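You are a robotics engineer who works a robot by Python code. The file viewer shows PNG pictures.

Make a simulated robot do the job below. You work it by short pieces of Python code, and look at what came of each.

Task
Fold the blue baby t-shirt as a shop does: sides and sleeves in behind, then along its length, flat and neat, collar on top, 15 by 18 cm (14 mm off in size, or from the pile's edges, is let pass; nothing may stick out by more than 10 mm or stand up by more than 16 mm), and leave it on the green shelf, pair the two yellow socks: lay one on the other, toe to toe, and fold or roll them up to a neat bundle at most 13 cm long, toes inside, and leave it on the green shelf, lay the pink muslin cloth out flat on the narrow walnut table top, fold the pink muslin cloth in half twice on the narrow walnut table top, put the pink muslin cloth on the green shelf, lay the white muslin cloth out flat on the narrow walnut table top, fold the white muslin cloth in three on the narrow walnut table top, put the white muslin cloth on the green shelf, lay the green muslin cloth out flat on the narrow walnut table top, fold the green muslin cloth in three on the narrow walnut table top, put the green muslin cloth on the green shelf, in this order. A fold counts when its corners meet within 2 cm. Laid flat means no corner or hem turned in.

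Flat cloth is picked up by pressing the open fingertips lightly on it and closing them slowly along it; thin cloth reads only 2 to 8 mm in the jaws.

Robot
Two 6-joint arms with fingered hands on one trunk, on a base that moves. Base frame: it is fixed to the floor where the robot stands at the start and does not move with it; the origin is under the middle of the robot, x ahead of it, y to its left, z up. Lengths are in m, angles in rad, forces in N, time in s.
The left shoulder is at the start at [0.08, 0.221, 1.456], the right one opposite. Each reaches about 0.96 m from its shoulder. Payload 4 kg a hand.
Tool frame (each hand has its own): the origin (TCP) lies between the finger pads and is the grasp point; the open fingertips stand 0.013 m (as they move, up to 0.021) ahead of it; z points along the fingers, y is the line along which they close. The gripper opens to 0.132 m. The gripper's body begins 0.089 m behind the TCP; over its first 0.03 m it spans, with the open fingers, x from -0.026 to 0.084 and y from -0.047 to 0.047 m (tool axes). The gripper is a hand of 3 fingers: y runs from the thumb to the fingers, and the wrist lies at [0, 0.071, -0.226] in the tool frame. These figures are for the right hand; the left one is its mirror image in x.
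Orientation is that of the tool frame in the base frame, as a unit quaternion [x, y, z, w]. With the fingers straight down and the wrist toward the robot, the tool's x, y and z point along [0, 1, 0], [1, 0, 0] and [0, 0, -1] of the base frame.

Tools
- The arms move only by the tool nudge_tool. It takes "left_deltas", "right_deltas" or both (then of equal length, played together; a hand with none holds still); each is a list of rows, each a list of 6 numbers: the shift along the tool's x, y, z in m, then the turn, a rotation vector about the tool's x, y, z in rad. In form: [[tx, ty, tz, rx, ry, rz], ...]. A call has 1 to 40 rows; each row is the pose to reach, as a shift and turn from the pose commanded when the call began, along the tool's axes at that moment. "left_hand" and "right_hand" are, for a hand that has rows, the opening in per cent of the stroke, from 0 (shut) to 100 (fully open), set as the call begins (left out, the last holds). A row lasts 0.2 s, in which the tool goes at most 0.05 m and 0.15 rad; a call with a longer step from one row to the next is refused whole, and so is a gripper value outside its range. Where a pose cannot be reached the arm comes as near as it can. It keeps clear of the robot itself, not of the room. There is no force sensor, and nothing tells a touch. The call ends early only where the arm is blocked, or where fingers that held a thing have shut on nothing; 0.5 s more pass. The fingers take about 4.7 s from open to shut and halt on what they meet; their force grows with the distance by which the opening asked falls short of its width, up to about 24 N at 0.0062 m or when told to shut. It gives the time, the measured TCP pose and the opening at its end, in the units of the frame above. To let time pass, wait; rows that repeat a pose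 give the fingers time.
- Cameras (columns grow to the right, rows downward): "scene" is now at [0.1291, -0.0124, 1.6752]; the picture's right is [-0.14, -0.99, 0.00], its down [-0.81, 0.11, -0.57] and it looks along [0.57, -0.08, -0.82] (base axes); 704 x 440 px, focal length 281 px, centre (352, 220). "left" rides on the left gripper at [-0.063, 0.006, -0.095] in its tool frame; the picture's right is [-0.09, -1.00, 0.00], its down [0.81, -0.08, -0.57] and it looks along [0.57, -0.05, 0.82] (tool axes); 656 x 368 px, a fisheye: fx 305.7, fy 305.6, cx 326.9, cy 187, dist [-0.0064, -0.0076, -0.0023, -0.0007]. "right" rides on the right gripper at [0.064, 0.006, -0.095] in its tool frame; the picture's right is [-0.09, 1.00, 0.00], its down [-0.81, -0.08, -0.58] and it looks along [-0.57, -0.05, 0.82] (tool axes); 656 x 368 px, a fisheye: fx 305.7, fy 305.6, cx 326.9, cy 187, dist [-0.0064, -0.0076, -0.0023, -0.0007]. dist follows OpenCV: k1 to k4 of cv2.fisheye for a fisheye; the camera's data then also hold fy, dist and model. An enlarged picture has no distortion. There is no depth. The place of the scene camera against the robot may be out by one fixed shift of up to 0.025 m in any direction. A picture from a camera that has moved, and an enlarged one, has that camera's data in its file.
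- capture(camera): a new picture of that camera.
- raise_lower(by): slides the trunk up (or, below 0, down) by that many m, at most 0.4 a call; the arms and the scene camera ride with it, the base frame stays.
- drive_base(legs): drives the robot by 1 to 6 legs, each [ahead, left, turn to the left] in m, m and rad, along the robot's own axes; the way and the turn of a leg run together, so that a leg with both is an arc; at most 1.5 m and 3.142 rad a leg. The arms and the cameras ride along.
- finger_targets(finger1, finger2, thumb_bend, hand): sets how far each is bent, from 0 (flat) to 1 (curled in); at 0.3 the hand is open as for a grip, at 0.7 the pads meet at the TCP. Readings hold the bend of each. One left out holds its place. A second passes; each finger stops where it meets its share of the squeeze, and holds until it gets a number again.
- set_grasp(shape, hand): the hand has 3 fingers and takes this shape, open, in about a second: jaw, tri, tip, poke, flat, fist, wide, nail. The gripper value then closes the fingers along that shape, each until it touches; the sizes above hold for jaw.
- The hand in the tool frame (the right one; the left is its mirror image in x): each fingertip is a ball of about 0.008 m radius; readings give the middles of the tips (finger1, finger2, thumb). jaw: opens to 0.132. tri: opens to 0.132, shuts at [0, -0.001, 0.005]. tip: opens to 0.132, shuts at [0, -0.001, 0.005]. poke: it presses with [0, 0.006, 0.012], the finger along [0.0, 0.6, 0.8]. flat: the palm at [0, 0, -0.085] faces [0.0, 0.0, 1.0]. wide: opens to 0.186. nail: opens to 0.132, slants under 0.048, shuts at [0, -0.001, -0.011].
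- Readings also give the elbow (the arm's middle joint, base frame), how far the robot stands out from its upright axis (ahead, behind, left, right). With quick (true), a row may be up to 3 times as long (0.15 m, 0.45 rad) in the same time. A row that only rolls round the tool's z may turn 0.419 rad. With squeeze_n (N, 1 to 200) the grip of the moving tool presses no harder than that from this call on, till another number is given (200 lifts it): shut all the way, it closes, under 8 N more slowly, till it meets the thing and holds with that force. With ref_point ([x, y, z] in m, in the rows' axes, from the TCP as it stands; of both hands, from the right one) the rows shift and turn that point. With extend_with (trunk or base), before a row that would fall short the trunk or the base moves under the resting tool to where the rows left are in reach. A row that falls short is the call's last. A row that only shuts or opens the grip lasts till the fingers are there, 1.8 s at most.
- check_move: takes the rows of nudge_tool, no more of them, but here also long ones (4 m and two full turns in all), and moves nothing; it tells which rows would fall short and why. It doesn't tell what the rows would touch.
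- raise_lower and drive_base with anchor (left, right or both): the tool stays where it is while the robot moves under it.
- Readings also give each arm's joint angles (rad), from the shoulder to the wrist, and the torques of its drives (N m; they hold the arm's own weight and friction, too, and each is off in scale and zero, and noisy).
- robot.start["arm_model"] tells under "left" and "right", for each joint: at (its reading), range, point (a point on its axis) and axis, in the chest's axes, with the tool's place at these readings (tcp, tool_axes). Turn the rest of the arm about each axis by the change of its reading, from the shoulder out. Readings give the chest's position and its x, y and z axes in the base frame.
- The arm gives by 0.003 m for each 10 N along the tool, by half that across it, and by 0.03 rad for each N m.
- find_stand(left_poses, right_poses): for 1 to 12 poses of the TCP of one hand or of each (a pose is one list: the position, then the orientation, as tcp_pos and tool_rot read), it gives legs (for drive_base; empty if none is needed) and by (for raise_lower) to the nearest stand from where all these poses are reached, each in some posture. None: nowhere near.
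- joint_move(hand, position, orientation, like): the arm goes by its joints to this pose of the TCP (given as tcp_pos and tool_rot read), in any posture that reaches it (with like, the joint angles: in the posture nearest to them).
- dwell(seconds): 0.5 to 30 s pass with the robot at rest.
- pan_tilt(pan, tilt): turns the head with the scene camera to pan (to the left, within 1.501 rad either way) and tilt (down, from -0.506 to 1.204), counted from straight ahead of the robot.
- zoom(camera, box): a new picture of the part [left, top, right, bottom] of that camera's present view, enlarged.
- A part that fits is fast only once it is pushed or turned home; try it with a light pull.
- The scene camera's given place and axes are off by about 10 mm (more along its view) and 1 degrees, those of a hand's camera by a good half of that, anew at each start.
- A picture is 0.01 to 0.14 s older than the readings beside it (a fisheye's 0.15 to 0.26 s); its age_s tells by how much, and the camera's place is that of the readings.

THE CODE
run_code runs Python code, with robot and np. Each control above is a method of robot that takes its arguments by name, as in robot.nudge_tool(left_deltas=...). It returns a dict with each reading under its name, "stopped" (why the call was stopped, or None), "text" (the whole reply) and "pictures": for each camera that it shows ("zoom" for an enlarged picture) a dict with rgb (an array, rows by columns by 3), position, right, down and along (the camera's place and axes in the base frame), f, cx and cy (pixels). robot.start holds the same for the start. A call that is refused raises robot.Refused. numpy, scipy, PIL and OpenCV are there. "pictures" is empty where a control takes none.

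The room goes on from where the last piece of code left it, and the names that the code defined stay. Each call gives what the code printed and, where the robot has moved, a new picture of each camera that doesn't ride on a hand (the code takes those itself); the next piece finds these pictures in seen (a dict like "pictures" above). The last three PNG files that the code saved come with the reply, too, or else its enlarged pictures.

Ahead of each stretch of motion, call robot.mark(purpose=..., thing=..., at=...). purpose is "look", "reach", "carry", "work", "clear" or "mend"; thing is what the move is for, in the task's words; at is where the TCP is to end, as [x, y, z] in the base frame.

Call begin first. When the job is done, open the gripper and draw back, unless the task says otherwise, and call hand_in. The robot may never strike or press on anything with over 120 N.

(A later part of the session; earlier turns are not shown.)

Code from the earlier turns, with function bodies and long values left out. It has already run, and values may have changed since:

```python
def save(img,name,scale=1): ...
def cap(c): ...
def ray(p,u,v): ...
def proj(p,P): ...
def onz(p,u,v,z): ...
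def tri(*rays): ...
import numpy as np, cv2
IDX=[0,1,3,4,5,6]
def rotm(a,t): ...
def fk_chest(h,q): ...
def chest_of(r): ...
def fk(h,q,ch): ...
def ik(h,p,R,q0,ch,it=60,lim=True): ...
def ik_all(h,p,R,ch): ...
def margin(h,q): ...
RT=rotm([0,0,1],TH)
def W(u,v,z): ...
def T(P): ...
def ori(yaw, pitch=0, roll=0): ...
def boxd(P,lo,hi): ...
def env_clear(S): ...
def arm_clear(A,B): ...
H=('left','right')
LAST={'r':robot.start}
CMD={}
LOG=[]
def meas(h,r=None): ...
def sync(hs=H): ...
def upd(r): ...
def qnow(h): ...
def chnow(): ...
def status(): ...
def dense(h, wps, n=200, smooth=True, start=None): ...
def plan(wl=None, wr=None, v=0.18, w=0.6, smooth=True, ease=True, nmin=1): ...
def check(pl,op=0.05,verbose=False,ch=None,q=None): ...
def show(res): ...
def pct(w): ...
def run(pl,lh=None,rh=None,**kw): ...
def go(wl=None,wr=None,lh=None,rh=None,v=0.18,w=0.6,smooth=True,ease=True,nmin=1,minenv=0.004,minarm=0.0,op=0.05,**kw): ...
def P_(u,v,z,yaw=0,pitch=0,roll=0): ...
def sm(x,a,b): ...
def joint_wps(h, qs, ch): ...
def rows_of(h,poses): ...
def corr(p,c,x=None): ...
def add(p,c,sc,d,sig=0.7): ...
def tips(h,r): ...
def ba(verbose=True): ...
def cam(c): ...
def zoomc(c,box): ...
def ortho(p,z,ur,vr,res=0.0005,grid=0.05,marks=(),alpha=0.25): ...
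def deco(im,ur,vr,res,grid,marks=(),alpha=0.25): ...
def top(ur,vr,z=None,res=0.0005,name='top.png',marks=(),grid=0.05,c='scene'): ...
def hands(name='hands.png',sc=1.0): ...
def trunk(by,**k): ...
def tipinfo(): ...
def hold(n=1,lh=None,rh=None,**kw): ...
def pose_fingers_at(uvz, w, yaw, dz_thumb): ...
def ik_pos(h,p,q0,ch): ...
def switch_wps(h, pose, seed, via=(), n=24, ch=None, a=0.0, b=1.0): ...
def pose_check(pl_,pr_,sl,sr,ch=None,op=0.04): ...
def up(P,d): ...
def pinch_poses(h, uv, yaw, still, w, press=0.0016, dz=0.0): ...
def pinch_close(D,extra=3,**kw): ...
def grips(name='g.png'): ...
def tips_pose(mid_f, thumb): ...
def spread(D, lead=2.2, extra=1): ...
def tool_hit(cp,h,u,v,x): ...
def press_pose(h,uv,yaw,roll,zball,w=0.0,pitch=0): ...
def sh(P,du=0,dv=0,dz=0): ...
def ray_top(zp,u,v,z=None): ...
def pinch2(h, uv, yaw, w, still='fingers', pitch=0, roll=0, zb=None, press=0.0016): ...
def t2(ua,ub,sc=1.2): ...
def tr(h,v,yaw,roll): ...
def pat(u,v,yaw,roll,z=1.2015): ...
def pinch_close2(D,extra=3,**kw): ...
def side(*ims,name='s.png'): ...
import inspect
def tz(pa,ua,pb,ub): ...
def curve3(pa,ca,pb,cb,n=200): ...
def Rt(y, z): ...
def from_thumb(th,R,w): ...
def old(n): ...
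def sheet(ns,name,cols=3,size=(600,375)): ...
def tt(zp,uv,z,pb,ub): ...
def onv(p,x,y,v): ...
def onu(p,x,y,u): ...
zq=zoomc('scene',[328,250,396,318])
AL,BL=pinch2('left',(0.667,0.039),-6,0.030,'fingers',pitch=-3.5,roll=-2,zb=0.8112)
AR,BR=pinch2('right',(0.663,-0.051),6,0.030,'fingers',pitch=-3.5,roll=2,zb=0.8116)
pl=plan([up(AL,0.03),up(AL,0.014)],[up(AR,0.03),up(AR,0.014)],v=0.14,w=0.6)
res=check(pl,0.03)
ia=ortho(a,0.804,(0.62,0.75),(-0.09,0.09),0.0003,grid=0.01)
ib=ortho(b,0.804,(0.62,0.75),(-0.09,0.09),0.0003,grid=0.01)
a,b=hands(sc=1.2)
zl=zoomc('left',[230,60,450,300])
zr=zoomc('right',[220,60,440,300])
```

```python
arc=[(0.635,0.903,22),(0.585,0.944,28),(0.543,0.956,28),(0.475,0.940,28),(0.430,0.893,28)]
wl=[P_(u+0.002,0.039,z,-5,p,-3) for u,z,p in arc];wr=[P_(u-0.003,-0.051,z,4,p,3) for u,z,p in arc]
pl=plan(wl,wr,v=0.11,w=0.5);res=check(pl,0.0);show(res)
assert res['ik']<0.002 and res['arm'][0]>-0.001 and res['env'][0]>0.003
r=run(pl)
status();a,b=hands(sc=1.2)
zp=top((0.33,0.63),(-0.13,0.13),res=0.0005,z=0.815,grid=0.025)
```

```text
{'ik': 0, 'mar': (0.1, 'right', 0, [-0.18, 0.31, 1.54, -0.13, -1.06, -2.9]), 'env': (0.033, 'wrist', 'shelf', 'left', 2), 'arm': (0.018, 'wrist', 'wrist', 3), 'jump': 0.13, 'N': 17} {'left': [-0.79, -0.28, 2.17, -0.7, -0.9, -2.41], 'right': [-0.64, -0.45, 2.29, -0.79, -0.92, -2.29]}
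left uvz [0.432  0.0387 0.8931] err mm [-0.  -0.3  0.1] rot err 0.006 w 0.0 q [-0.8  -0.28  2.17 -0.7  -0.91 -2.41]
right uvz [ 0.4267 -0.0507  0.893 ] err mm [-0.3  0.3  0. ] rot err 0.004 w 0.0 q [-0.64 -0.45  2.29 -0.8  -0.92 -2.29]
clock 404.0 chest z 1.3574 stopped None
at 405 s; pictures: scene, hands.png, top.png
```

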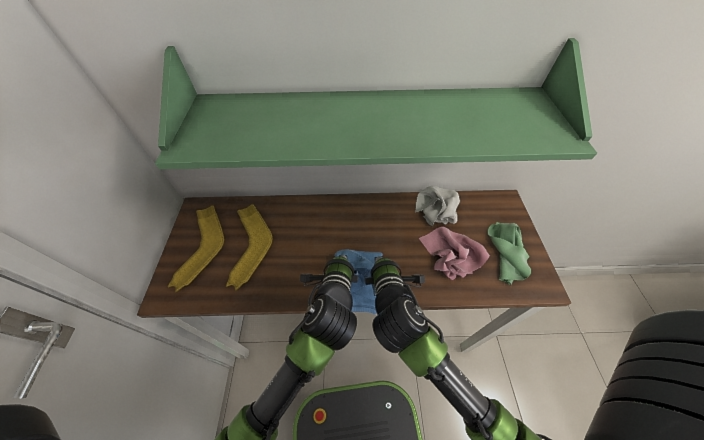

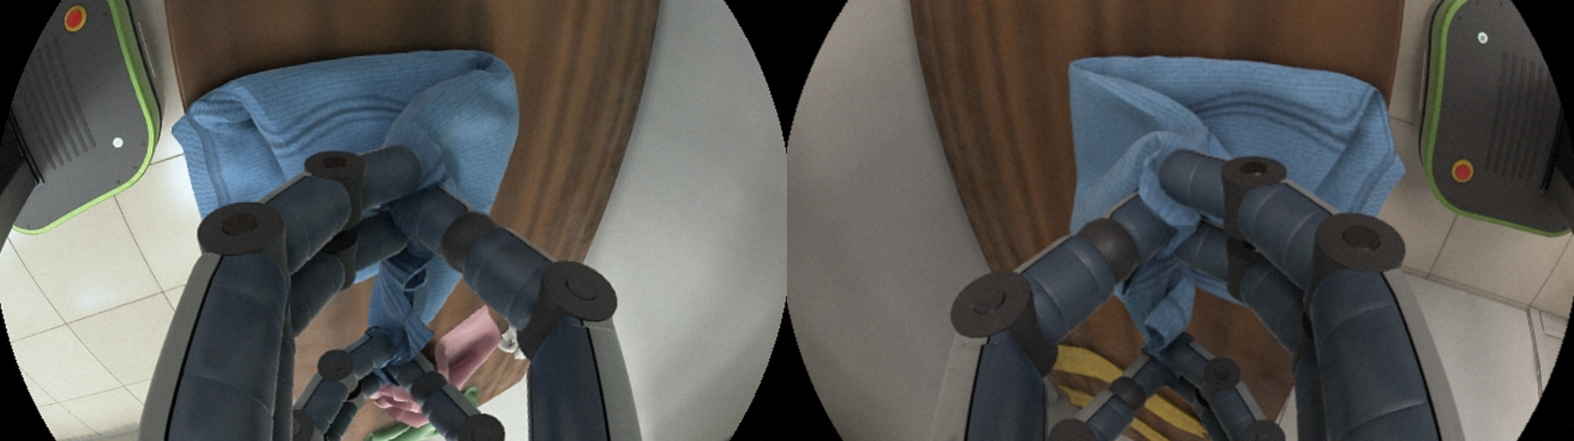

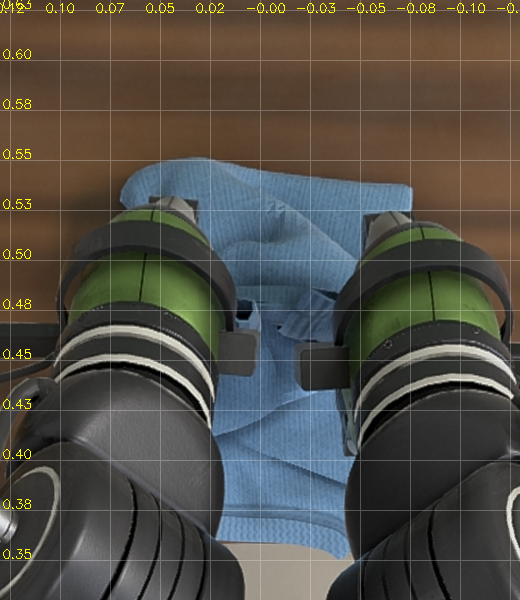

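```python
for z in (0.812,0.82,0.83):
    print(z,'foldL',[np.round(T(onz(a,x/1.2,y/1.2,z)),3).tolist() for x,y in ((490,52),(515,75),(518,120))],'foldR',[np.round(T(onz(b,(x-787)/1.2,y/1.2,z)),3).tolist() for x,y in ((1072,62),(1070,130))])
print('tips',T(onz(a,172/1.2,131/1.2,0.805)),T(onz(b,(1405-787)/1.2,171/1.2,0.803)))
zl=zoomc('left',[120,0,480,260]);zr=zoomc('right',[190,0,550,260]);side(zl['rgb'],zr['rgb'])
```

```text
0.812 foldL [[0.534, 0.067, 0.812], [0.557, 0.052, 0.812], [0.567, 0.019, 0.812]] foldR [[0.539, -0.074, 0.812], [0.549, -0.028, 0.812]]
0.82 foldL [[0.526, 0.069, 0.82], [0.549, 0.054, 0.82], [0.558, 0.023, 0.82]] foldR [[0.531, -0.076, 0.82], [0.541, -0.033, 0.82]]
0.83 foldL [[0.517, 0.072, 0.83], [0.538, 0.058, 0.83], [0.546, 0.029, 0.83]] foldR [[0.521, -0.079, 0.83], [0.53, -0.038, 0.83]]
tips [0.3612 0.0519 0.805 ] [ 0.3548 -0.043   0.803 ]
at 405 s; pictures: s.png
```

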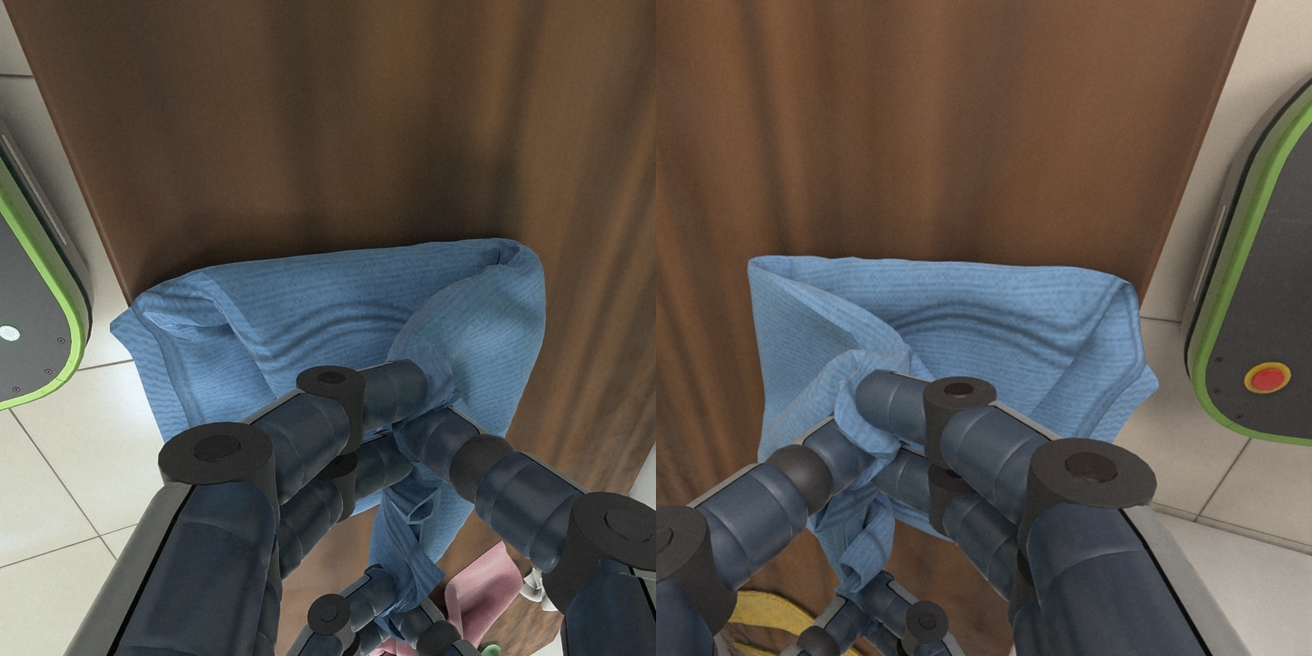

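```python
arc=[(0.418,0.862,28),(0.414,0.836,28)]
wl=[P_(u+0.002,0.041,z,-5,p,-3) for u,z,p in arc];wr=[P_(u-0.002,-0.053,z,4,p,3) for u,z,p in arc]
r=go(wl,wr,v=0.06,op=0.0)
status();a,b=hands(sc=1.2)
zp=top((0.33,0.63),(-0.13,0.13),res=0.0005,z=0.815,grid=0.025)
zl=zoomc('left',[150,20,510,300]);zr=zoomc('right',[160,20,520,300]);side(zl['rgb'],zr['rgb'])
```

```text
left uvz [0.4157 0.0408 0.8363] err mm [-0.3 -0.2  0.3] rot err 0.004 w 0.0 q [-0.83 -0.34  2.05 -0.84 -0.8  -2.22]
right uvz [ 0.4119 -0.0528  0.8364] err mm [-0.1  0.2  0.4] rot err 0.005 w 0.0 q [-0.68 -0.5   2.15 -0.95 -0.84 -2.08]
clock 407.1 chest z 1.3574 stopped None
at 407 s; pictures: scene, hands.png, top.png, s.png
```

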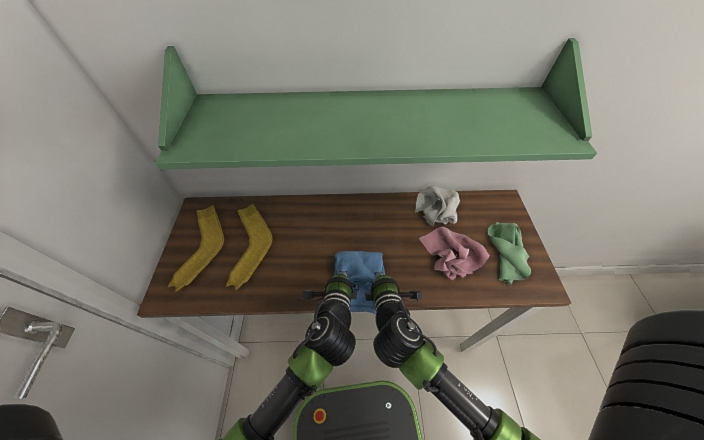

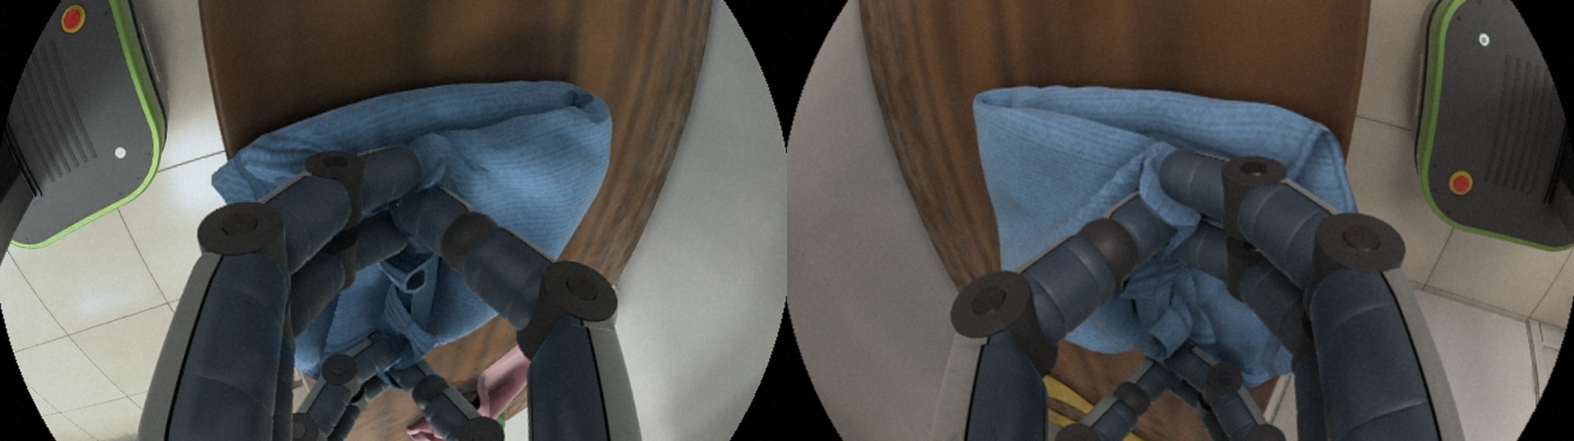

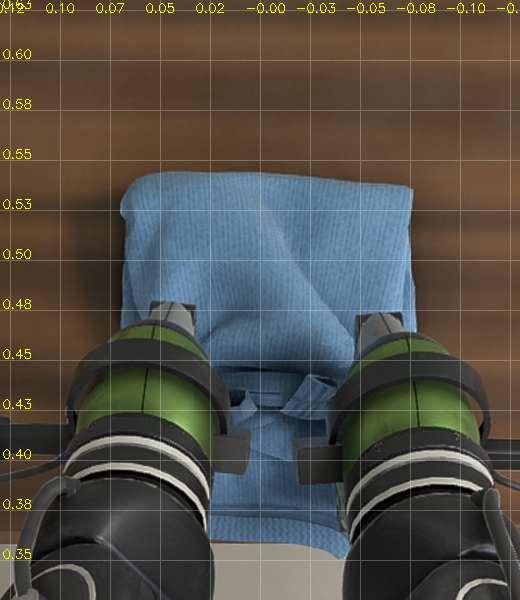

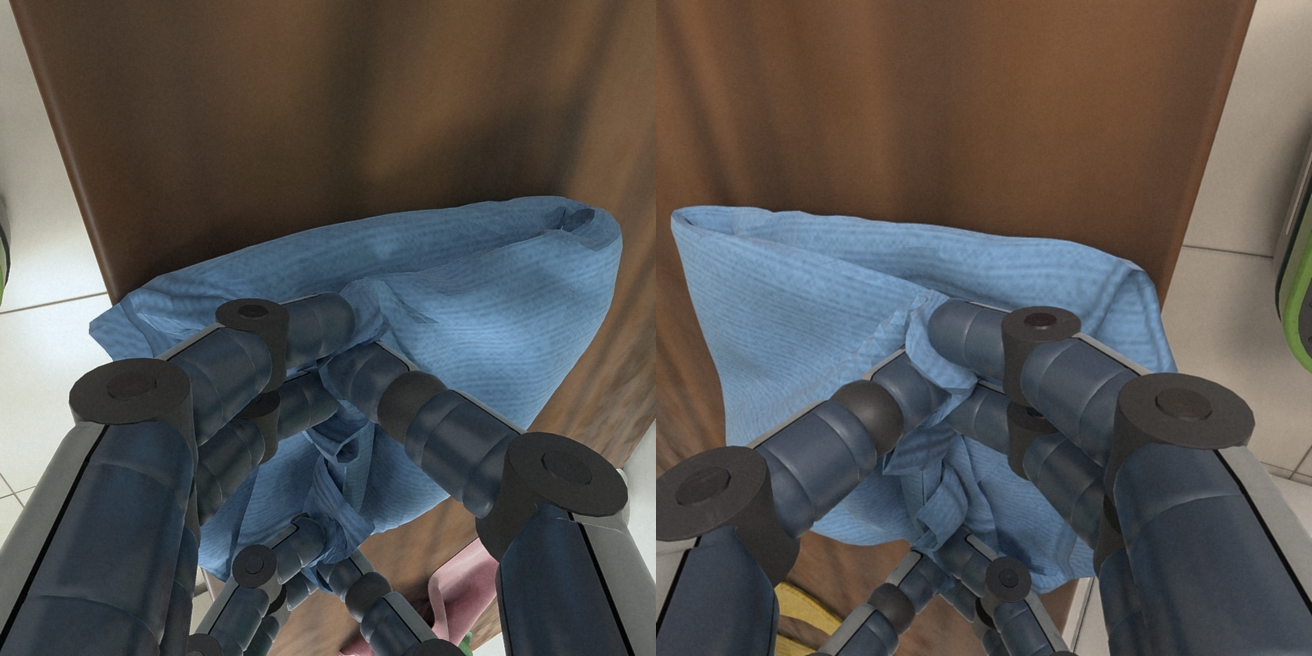

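```python
robot.mark(purpose='clear',thing='blue baby t-shirt',at=W(0.36,0.045,0.86).tolist())
wl=[P_(0.412,0.041,0.838,-3,55,-3)];wr=[P_(0.408,-0.053,0.838,3,55,3)]
r=go(wl,wr,v=0.06,w=0.5,op=0.0)
wl=[P_(0.402,0.041,0.840,-3,55,-3),P_(0.372,0.041,0.836,-3,55,-3),P_(0.36,0.043,0.872,-3,45,-4)];wr=[P_(0.398,-0.053,0.840,3,55,3),P_(0.368,-0.053,0.836,3,55,3),P_(0.356,-0.055,0.872,3,45,4)]
pl=plan(wl,wr,v=0.06,w=0.5)
for h in H:pl[h]=[CMD[h]]*2+pl[h]
res=check(pl,0.02);show(res)
assert res['ik']<0.002 and res['arm'][0]>-0.001 and res['env'][0]>0.003
r=run(pl,0.018,0.018)
status();a,b=hands(sc=1.2)
zp=top((0.33,0.63),(-0.13,0.13),res=0.0005,z=0.815,grid=0.025)
```

```text
{'ik': 0, 'mar': (0.4, 'right', 10, [-1.14, -0.65, 2.17, -1.5, -1.16, -1.54]), 'env': (0.006, 'fing', 'table', 'left', 0), 'arm': (0.024, 'flange', 'flange', 4), 'jump': 0.1, 'N': 11} {'left': [-1.14, -0.51, 2.1, -1.45, -0.95, -1.64], 'right': [-1.14, -0.65, 2.17, -1.5, -1.16, -1.54]}
left uvz [0.3597 0.0429 0.872 ] err mm [-0.3 -0.1  0. ] rot err 0.005 w 0.0195 q [-1.16 -0.51  2.1  -1.45 -0.97 -1.64]
right uvz [ 0.3561 -0.0551  0.8719] err mm [ 0.1 -0.1 -0.1] rot err 0.002 w 0.017 q [-1.16 -0.65  2.17 -1.5  -1.18 -1.54]
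clock 413.4 chest z 1.3574 stopped None
at 413 s; pictures: scene, hands.png, top.png
```

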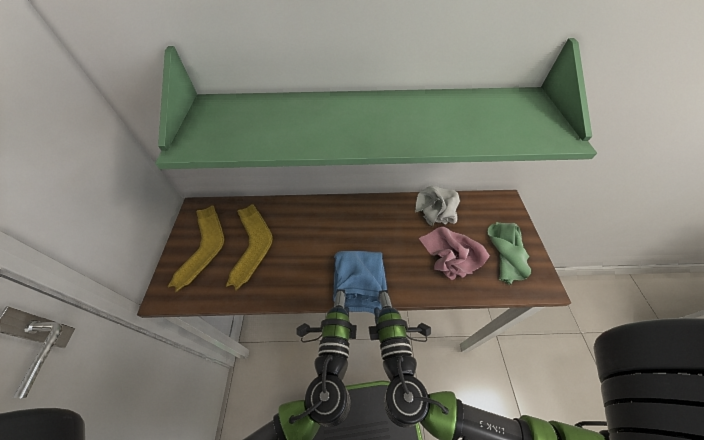

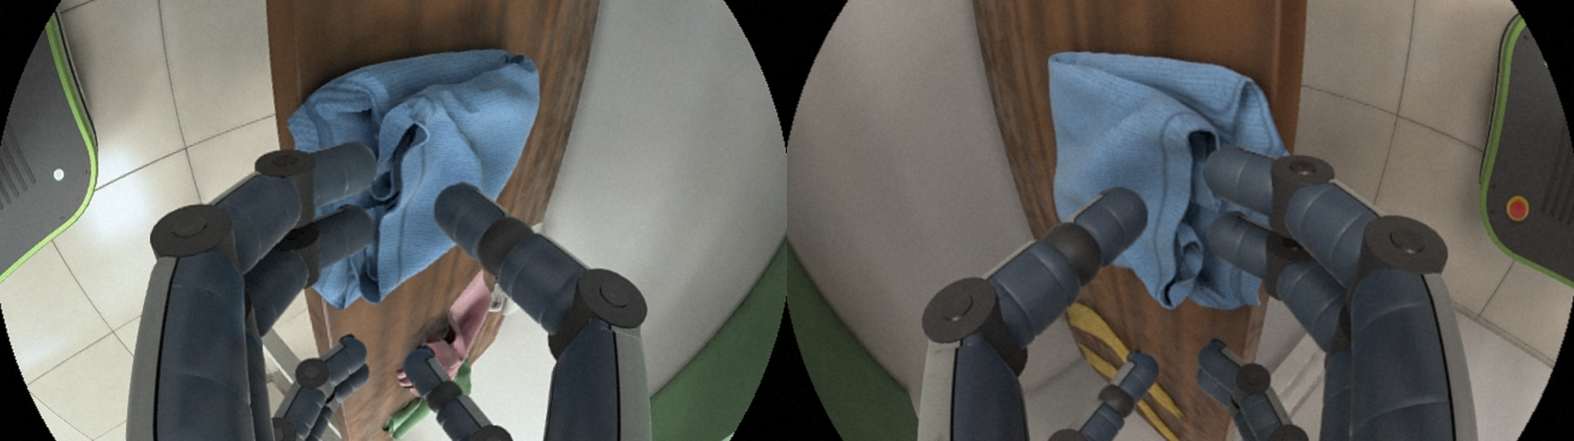

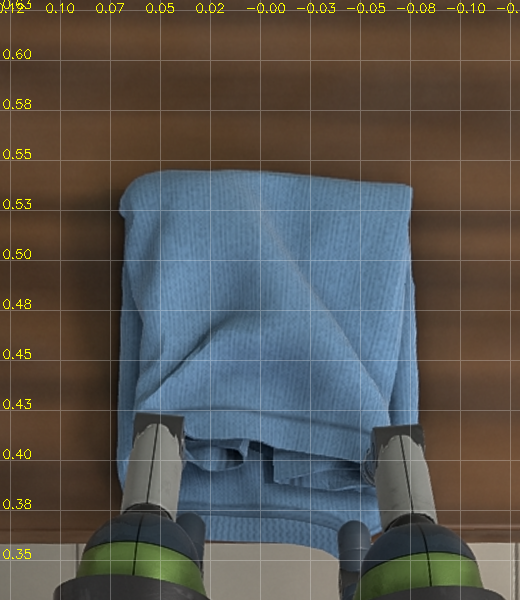

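```python
robot.mark(purpose='work',thing='blue baby t-shirt',at=W(0.455,0.043,0.82).tolist())
wl=[P_(0.44,0.042,0.885,-4,22,-4),P_(0.495,0.041,0.860,-5,3,-3),P_(0.497,0.041,0.832,-5,0,-3)]
wr=[P_(0.44,-0.052,0.885,4,22,4),P_(0.492,-0.051,0.860,4,3,3),P_(0.494,-0.051,0.832,4,0,3)]
pl=plan(wl,wr,v=0.15,w=0.6)
sv=dict(CMD);CMD['left']=wl[-1];CMD['right']=wr[-1]
p2=plan([P_(0.475,0.042,0.826,-5,0,-3),P_(0.457,0.044,0.8195,-5,0,-3)],[P_(0.472,-0.052,0.826,4,0,3),P_(0.455,-0.054,0.8195,4,0,3)],v=0.05);CMD.update(sv)
pl={h:pl[h]+p2[h] for h in H};res=check(pl,0.03);show(res)
assert res['ik']<0.002 and res['arm'][0]>-0.001 and res['env'][0]>0.003
r=run(pl,0.03,0.03)
status();a,b=hands(sc=1.2)
print('tips',T(onz(a,172/1.2,131/1.2,0.805)))
```

```text
{'ik': 0, 'mar': (0.22, 'left', 7, [-0.55, 0.08, 1.88, -0.21, -1.23, -2.78]), 'env': (0.021, 'fing', 'table', 'left', 15), 'arm': (0.02, 'wrist', 'wrist', 7), 'jump': 0.28, 'N': 17} {'left': [-0.57, -0.01, 1.87, -0.21, -1.19, -2.74], 'right': [-0.35, -0.16, 2.02, -0.23, -1.2, -2.72]}
left uvz [0.4588 0.0429 0.8227] err mm [ 1.8 -1.1  3.2] rot err 0.008 w 0.0293 q [-0.58 -0.02  1.89 -0.22 -1.19 -2.73]
right uvz [ 0.4559 -0.0537  0.8222] err mm [0.9 0.3 2.7] rot err 0.006 w 0.0301 q [-0.35 -0.17  2.04 -0.23 -1.2  -2.72]
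clock 417.4 chest z 1.3575 stopped None
tips [0.3754 0.0669 0.805 ]
at 418 s; pictures: scene, hands.png
```

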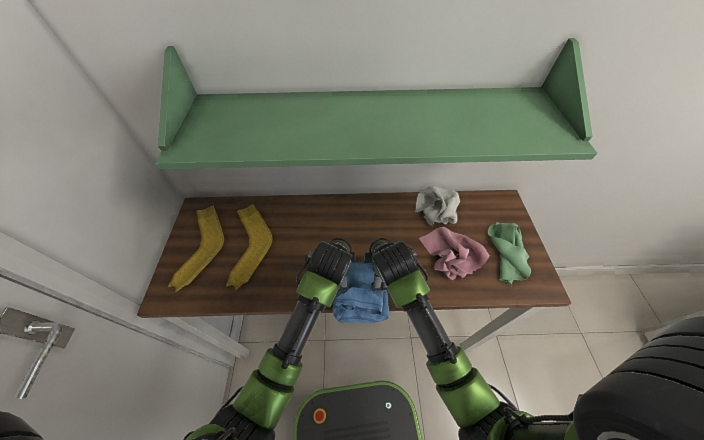

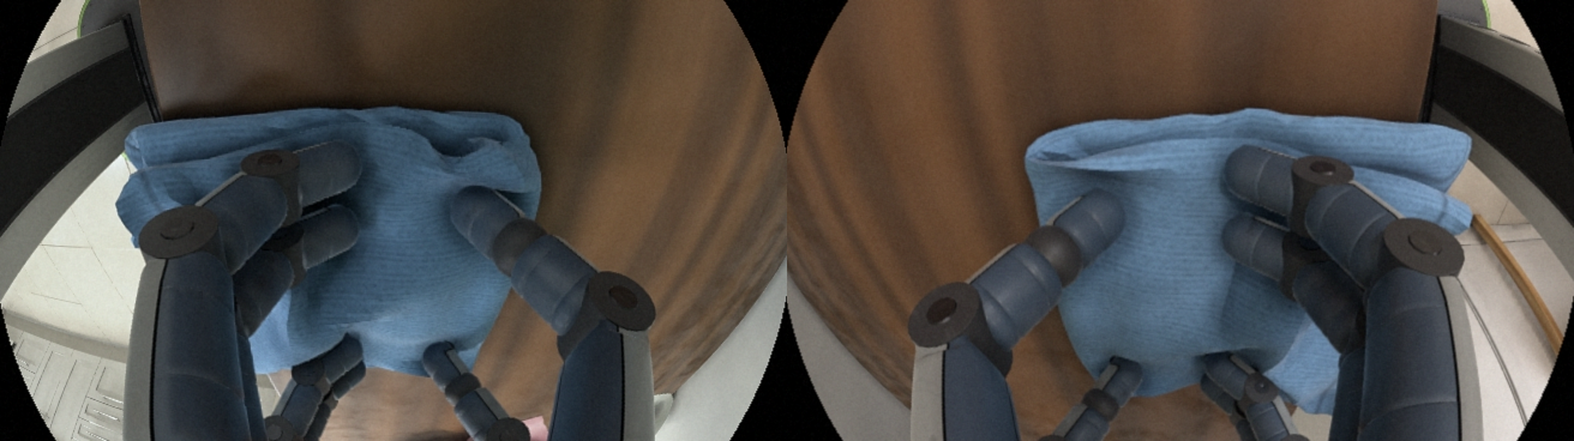

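```python
zp=top((0.28,0.56),(-0.13,0.13),res=0.0005,z=0.810,grid=0.025)
zl=zoomc('left',[50,60,250,260]);zr=zoomc('right',[420,60,620,260]);side(zl['rgb'],zr['rgb'])
print('fold',T(onz(a,535/1.2,150/1.2,0.815)),T(onz(b,(1027-787)/1.2,155/1.2,0.815)))
```

```text
fold [0.5004 0.0617 0.815 ] [ 0.5005 -0.0731  0.815 ]
at 418 s; pictures: top.png, s.png
```

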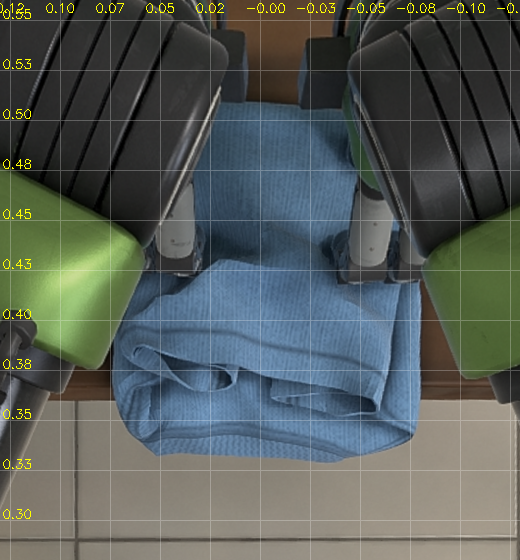

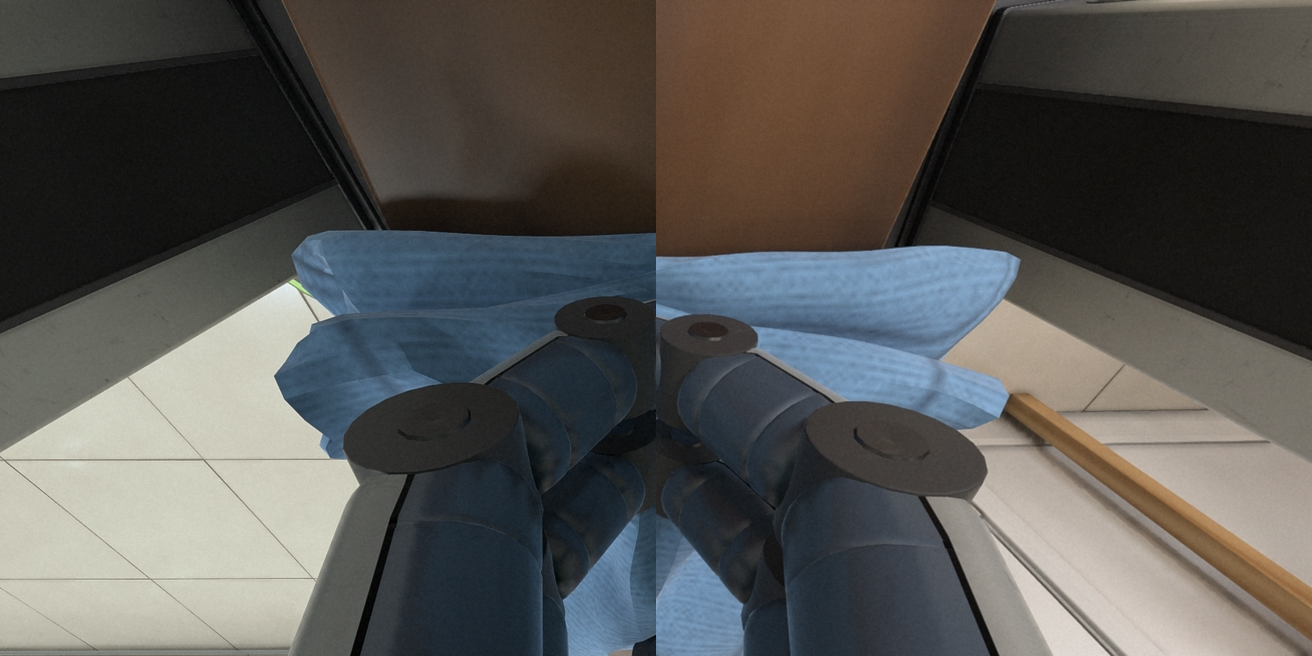

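```python
robot.mark(purpose='work',thing='blue baby t-shirt',at=W(0.405,0.04,0.826).tolist())
r=go([P_(0.455,0.040,0.8275,-5,0,-3),P_(0.43,0.037,0.8265,-5,0,-4),P_(0.402,0.037,0.8255,-5,2,-4)],None,v=0.05,op=0.03)
status();a,b=hands(sc=1.2)
zp=top((0.28,0.56),(-0.13,0.13),res=0.0005,z=0.810,grid=0.025)
```

```text
left uvz [0.403  0.0367 0.8258] err mm [ 1.  -0.3  0.3] rot err 0.005 w 0.0307 q [-0.67 -0.15  2.03 -0.29 -1.19 -2.63]
right uvz [ 0.4554 -0.0539  0.8225] err mm [0.4 0.1 3. ] rot err 0.004 w 0.0312 q [-0.35 -0.17  2.04 -0.22 -1.2  -2.72]
clock 420.4 chest z 1.3574 stopped None
at 421 s; pictures: scene, hands.png, top.png
```

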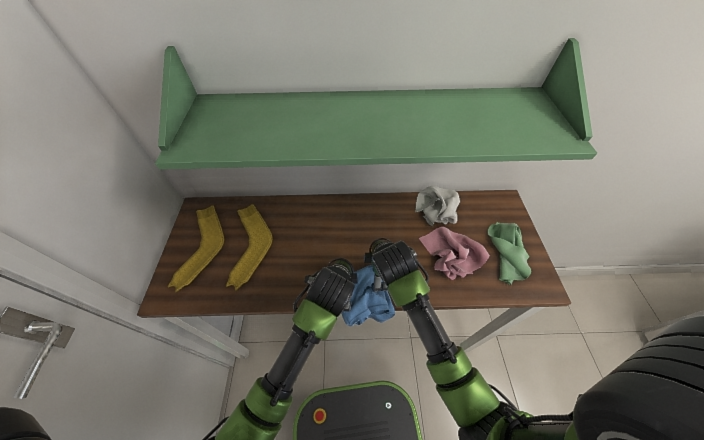

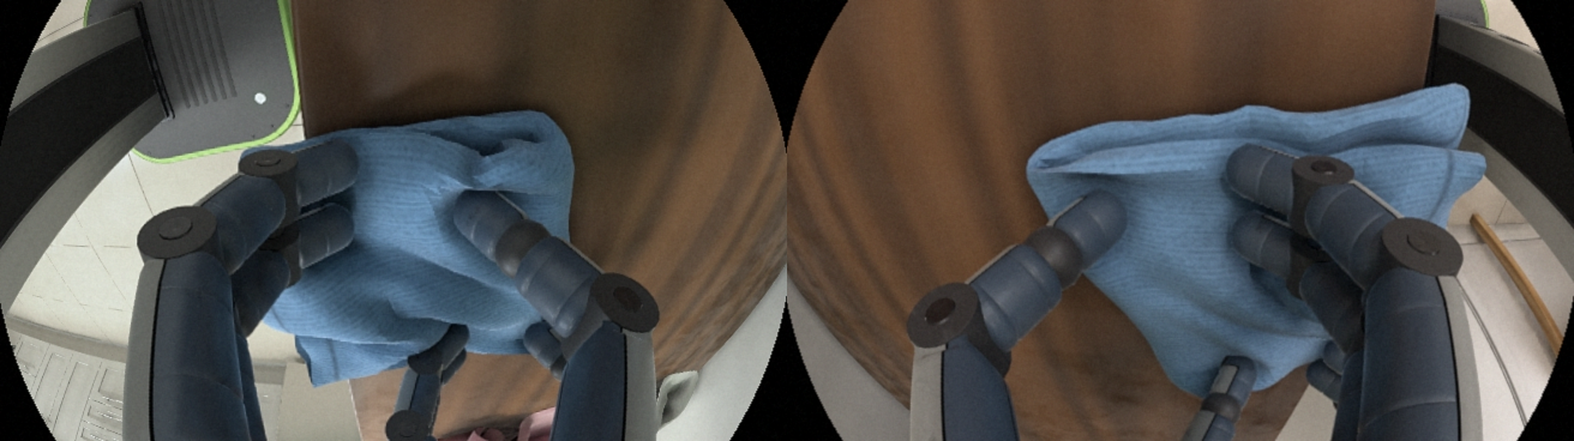

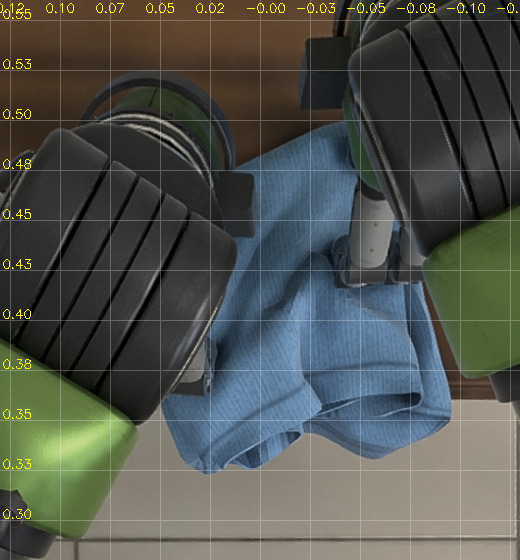

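```python
print('fold',T(onz(a,570/1.2,135/1.2,0.815)),T(onz(b,(1027-787)/1.2,165/1.2,0.815)),'left edge',T(onz(a,530/1.2,112/1.2,0.81)),T(onz(a,330/1.2,133/1.2,0.81)))
robot.mark(purpose='mend',thing='blue baby t-shirt',at=W(0.42,0.047,0.82).tolist())
r=go([P_(0.404,0.038,0.8205,-5,0,-4),P_(0.420,0.047,0.8200,-6,0,-4)],[P_(0.453,-0.054,0.8195,4,0,3),P_(0.433,-0.054,0.8195,4,0,3)],v=0.03,op=0.03)
status();a,b=hands(sc=1.2)
zp=top((0.28,0.56),(-0.13,0.13),res=0.0005,z=0.810,grid=0.025)
```

```text
fold [0.4587 0.0601 0.815 ] [ 0.5006 -0.0695  0.815 ] left edge [0.4446 0.0652 0.81  ] [0.3799 0.0568 0.81  ]
left uvz [0.4194 0.0459 0.8224] err mm [-0.6 -1.1  2.4] rot err 0.003 w 0.029 q [-0.6  -0.11  1.99 -0.21 -1.2  -2.72]
right uvz [ 0.4343 -0.0537  0.8224] err mm [1.3 0.3 2.9] rot err 0.006 w 0.0302 q [-0.38 -0.22  2.09 -0.25 -1.2  -2.69]
clock 423.1 chest z 1.3575 stopped None
at 424 s; pictures: scene, hands.png, top.png
```

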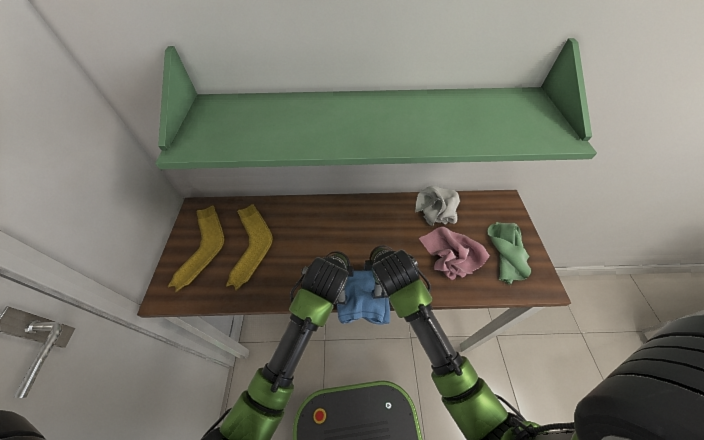

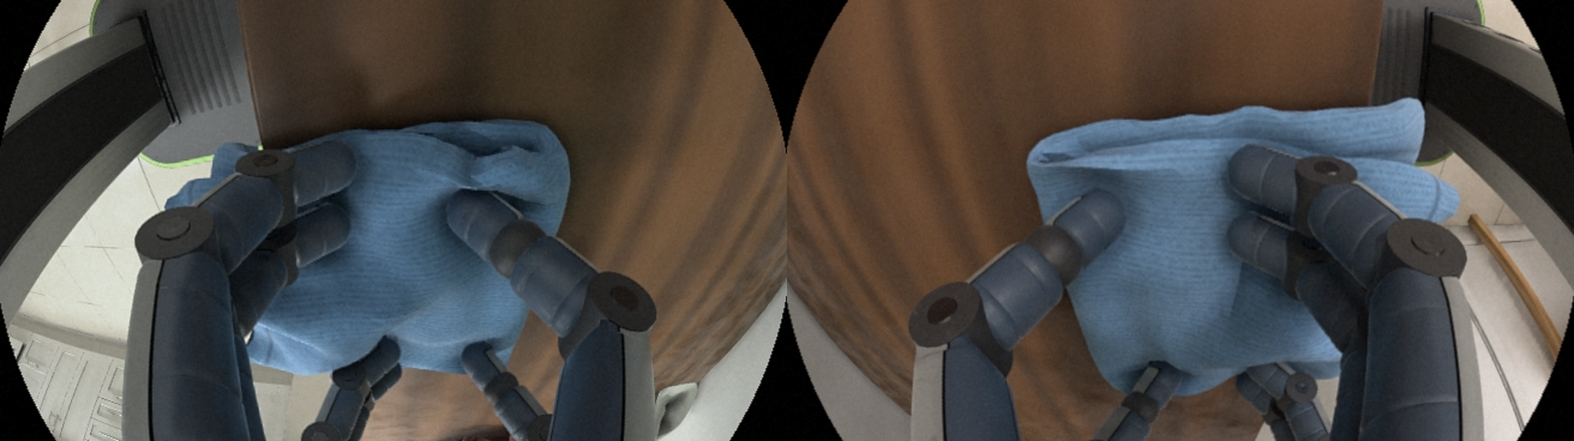

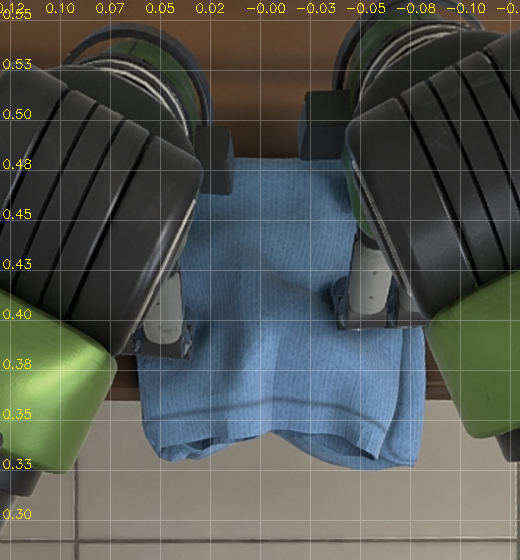

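```python
def ypr(R):
    M=RT.T@R;z=M[:,2];return np.round([np.degrees(np.arctan2(z[0],-z[2])),np.degrees(np.arcsin(z[1]))],0), np.round(M[:,0],2)
for r_ in LOG:
    if 195<r_['clock']<236:
        o=[]
        for h in H:
            p,R=meas(h,r_);o.append((np.round(T(p),3).tolist(),ypr(R)[0].tolist(),ypr(R)[1].tolist(),r_[h+'_grip_width']))
        print(r_['clock'],r_['chest position'][2],o)
```

```text
198.2 1.3562 [([0.351, 0.096, 0.803], [74.0, -4.0], [-0.06, -1.0, 0.03], 0.0), ([0.35, -0.008, 0.803], [74.0, 4.0], [0.06, -1.0, -0.02], 0.0)]
202.8 1.3559 [([0.451, 0.13, 0.999], [20.0, -3.0], [0.03, -1.0, 0.07], 0.0), ([0.45, 0.026, 0.999], [20.0, 3.0], [0.01, -1.0, -0.05], 0.0)]
206.1 1.5801 [([0.451, 0.131, 1.223], [20.0, -3.0], [0.03, -1.0, 0.07], 0.0), ([0.451, 0.026, 1.223], [20.0, 3.0], [0.01, -1.0, -0.05], 0.0)]
211.5 1.58 [([0.708, 0.181, 1.219], [-12.0, -4.0], [0.13, -0.99, 0.04], 0.0), ([0.708, 0.078, 1.218], [-12.0, 4.0], [0.01, -1.0, -0.07], 0.0)]
215.5 1.58 [([0.7, 0.19, 1.286], [8.0, -4.0], [0.13, -0.99, 0.09], 0.0502), ([0.699, 0.07, 1.285], [8.0, 4.0], [0.03, -1.0, -0.07], 0.0502)]
219.2 1.58 [([0.606, 0.152, 1.203], [0.0, -6.0], [0.08, -0.99, 0.1], 0.0), ([0.6, 0.075, 1.203], [-0.0, 6.0], [0.04, -0.99, -0.11], 0.0)]
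223.2 1.58 [([0.596, 0.151, 1.202], [0.0, -6.0], [0.08, -0.99, 0.1], 0.0), ([0.59, 0.075, 1.202], [-0.0, 6.0], [0.04, -0.99, -0.11], 0.0)]
225.7 1.58 [([0.597, 0.189, 1.203], [0.0, -6.0], [0.15, -0.98, 0.1], 0.0), ([0.591, 0.112, 1.203], [-0.0, 6.0], [0.05, -0.99, -0.11], 0.0)]
228.1 1.58 [([0.629, 0.235, 1.276], [6.0, -6.0], [0.19, -0.97, 0.13], 0.0298), ([0.63, 0.02, 1.276], [6.0, 6.0], [0.02, -0.99, -0.1], 0.0301)]
230.9 1.5801 [([0.654, 0.185, 1.205], [-0.0, -2.0], [0.14, -0.99, 0.04], 0.0301), ([0.65, 0.078, 1.205], [-0.0, 2.0], [0.02, -1.0, -0.04], 0.0294)]
232.9 1.58 [([0.618, 0.185, 1.204], [0.0, -2.0], [0.14, -0.99, 0.04], 0.0293), ([0.62, 0.078, 1.205], [-0.0, 2.0], [0.02, -1.0, -0.04], 0.0323)]
234.4 1.5799 [([0.627, 0.186, 1.247], [-2.0, -2.0], [0.14, -0.99, 0.03], 0.0301), ([0.627, 0.077, 1.247], [-2.0, 2.0], [0.02, -1.0, -0.04], 0.0301)]
at 424 s; pictures: none, as the robot has not moved
```

```python
for r_ in LOG:
    if 180<r_['clock']<199:
        o=[]
        for h in H:
            p,R=meas(h,r_);o.append((np.round(T(p),3).tolist(),ypr(R)[0].tolist(),ypr(R)[1].tolist(),r_[h+'_grip_width'],np.round(np.array(r_[h+'_joint angles'])[IDX],2).tolist()))
        print(r_['clock'],o)
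print({k:v for k,v in LAST['r'].items() if 'stand' in k or 'out' in k})
```

```text
182.9 [([0.433, 0.099, 0.857], [0.0, -2.0], [-0.09, -1.0, 0.04], 0.016, [-0.47, -0.1, 2.09, -0.16, -1.3, -2.87]), ([0.424, -0.006, 0.858], [0.0, 2.0], [-0.09, -1.0, -0.03], 0.0174, [-0.58, -0.12, 2.11, -0.45, -1.45, -2.42])]
185.0 [([0.433, 0.096, 0.82], [0.0, -2.0], [-0.09, -1.0, 0.03], 0.0163, [-0.48, -0.13, 2.0, -0.17, -1.18, -2.84]), ([0.421, -0.007, 0.822], [0.0, 2.0], [-0.09, -1.0, -0.03], 0.0162, [-0.58, -0.16, 2.04, -0.46, -1.34, -2.37])]
187.5 [([0.386, 0.096, 0.82], [0.0, -2.0], [0.01, -1.0, 0.04], 0.016, [-0.56, -0.24, 2.1, -0.28, -1.22, -2.66]), ([0.386, -0.009, 0.823], [0.0, 2.0], [0.02, -1.0, -0.04], 0.0157, [-0.63, -0.24, 2.12, -0.44, -1.31, -2.41])]
188.5 [([0.385, 0.096, 0.839], [-0.0, -2.0], [0.01, -1.0, 0.04], 0.0166, [-0.56, -0.22, 2.15, -0.28, -1.28, -2.67]), ([0.384, -0.009, 0.84], [0.0, 2.0], [0.02, -1.0, -0.04], 0.017, [-0.64, -0.23, 2.16, -0.43, -1.37, -2.44])]
191.5 [([0.296, 0.101, 0.807], [52.0, -5.0], [-0.06, -1.0, 0.07], 0.0595, [-1.51, -0.66, 1.9, -1.69, -1.37, -1.15]), ([0.295, -0.004, 0.808], [52.0, 5.0], [0.07, -1.0, -0.05], 0.0602, [-1.62, -0.47, 1.81, -1.58, -1.67, -1.29])]
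194.3 [([0.355, 0.098, 0.796], [74.0, -4.0], [-0.06, -1.0, 0.03], 0.0854, [-1.18, -0.47, 1.48, -2.23, -1.39, -0.79]), ([0.355, -0.009, 0.796], [74.0, 4.0], [0.06, -1.0, -0.02], 0.0842, [-1.38, -0.35, 1.41, -2.0, -1.66, -1.03])]
198.2 [([0.351, 0.096, 0.803], [74.0, -4.0], [-0.06, -1.0, 0.03], 0.0, [-1.21, -0.48, 1.51, -2.21, -1.4, -0.82]), ([0.35, -0.008, 0.803], [74.0, 4.0], [0.06, -1.0, -0.02], 0.0, [-1.41, -0.36, 1.44, -2.0, -1.68, -1.06])]
{"left joints allow a turn about the tool's z of": [0.175, -0.873], "right joints allow a turn about the tool's z of": [1.047, -0.175], 'stands out': [0.49, 0.29, 0.32, 0.31]}
at 424 s; pictures: none, as the robot has not moved
```

```python
robot.mark(purpose='reach',thing='blue baby t-shirt',at=W(0.352,0.043,0.803).tolist())
wl=[P_(0.415,0.046,0.862,-5,5,-4),P_(0.335,0.045,0.865,-4,30,-5),P_(0.292,0.044,0.835,-4,48,-5),P_(0.290,0.044,0.803,-4,58,-5)]
wr=[P_(0.428,-0.055,0.862,4,5,4),P_(0.335,-0.057,0.865,4,30,5),P_(0.292,-0.058,0.835,4,48,5),P_(0.290,-0.058,0.803,4,58,5)]
pl=plan(wl,wr,v=0.14,w=0.5);res=check(pl,0.1);show(res)
assert res['ik']<0.002 and res['arm'][0]>-0.001 and res['env'][0]>0.003
p1={h:pl[h][:3] for h in H};p2={h:pl[h][3:] for h in H}
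print([np.round(T(p[0]),3) for p in pl['left'][:4]])
r=run(pl,0.10,0.10)
status();a,b=hands(sc=1.2)
zp=top((0.28,0.56),(-0.13,0.13),res=0.0005,z=0.815,grid=0.025)
```

```text
{'ik': 0, 'mar': (0.11, 'right', 12, [-1.76, -0.57, 1.77, -1.64, -1.79, -1.23]), 'env': (0.029, 'fing', 'table', 'left', 0), 'arm': (0.035, 'wrist', 'wrist', 0), 'jump': 0.27, 'N': 13} {'left': [-1.62, -0.51, 1.74, -1.76, -1.46, -1.22], 'right': [-1.76, -0.57, 1.77, -1.64, -1.79, -1.23]}
[array([0.42 , 0.047, 0.829]), array([0.418, 0.046, 0.854]), array([0.412, 0.046, 0.863]), array([0.397, 0.045, 0.864])]
left uvz [0.2901 0.0433 0.8029] err mm [ 0.1 -0.7 -0.1] rot err 0.005 w 0.0994 q [-1.64 -0.51  1.74 -1.76 -1.47 -1.22]
right uvz [ 0.2898 -0.0578  0.8036] err mm [-0.2  0.2  0.6] rot err 0.004 w 0.0995 q [-1.78 -0.57  1.77 -1.63 -1.82 -1.23]
clock 427.2 chest z 1.3574 stopped None
at 427 s; pictures: scene, hands.png, top.png
```

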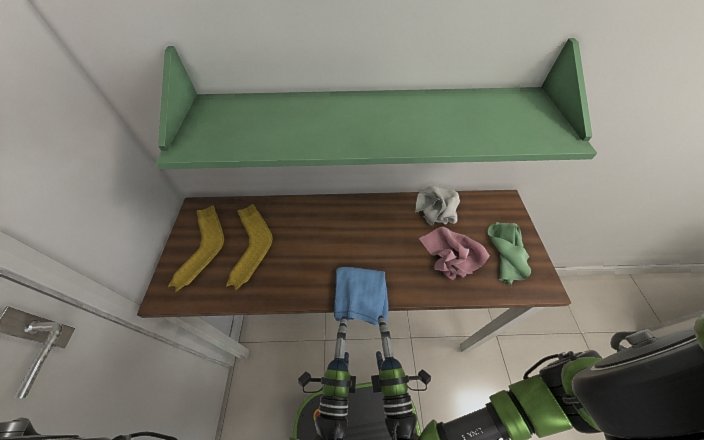

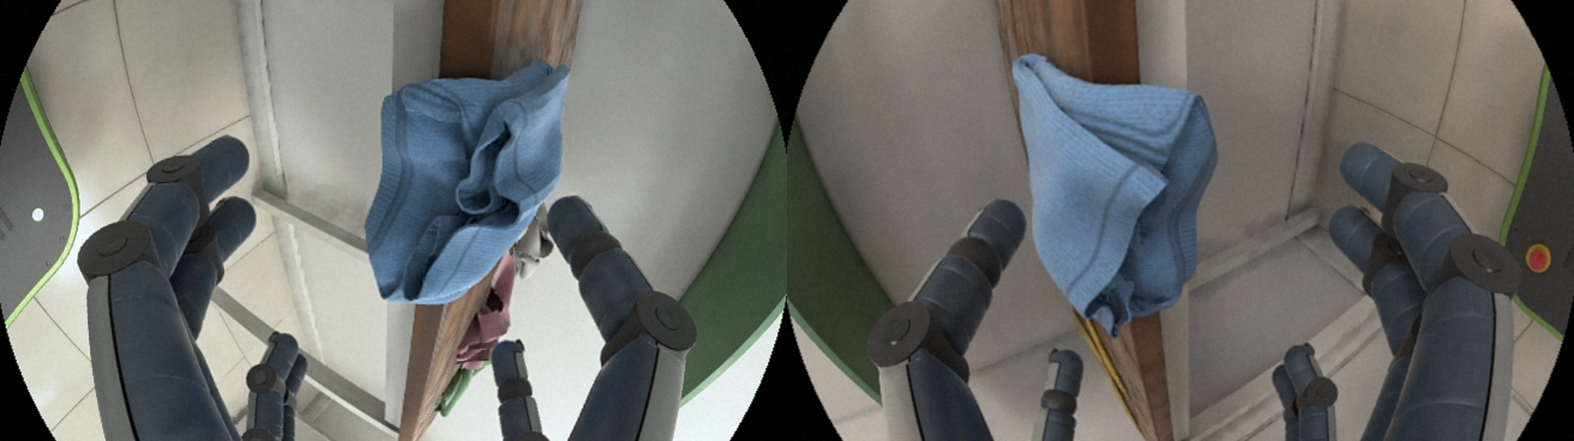

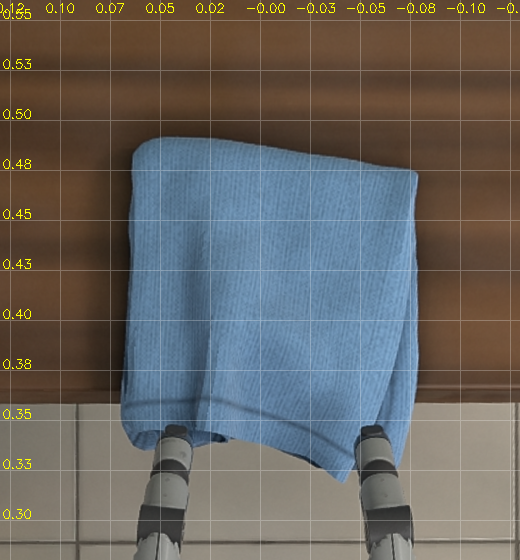

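```python
status()
a,b=hands()
zp=top((0.25,0.55),(-0.17,0.17),0.81,0.0005,0.02)
import inspect
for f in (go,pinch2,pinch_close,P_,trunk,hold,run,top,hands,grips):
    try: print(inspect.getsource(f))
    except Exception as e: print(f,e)
```

```text
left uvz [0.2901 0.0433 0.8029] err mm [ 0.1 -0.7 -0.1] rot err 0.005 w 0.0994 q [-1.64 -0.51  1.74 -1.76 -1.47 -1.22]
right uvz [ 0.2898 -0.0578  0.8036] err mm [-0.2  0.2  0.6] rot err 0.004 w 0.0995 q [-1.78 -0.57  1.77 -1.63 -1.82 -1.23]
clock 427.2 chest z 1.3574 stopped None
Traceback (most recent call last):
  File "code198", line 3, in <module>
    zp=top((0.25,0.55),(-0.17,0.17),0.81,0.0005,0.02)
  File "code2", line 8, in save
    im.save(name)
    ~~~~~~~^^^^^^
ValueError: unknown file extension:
at 427 s; pictures: hands.png
```

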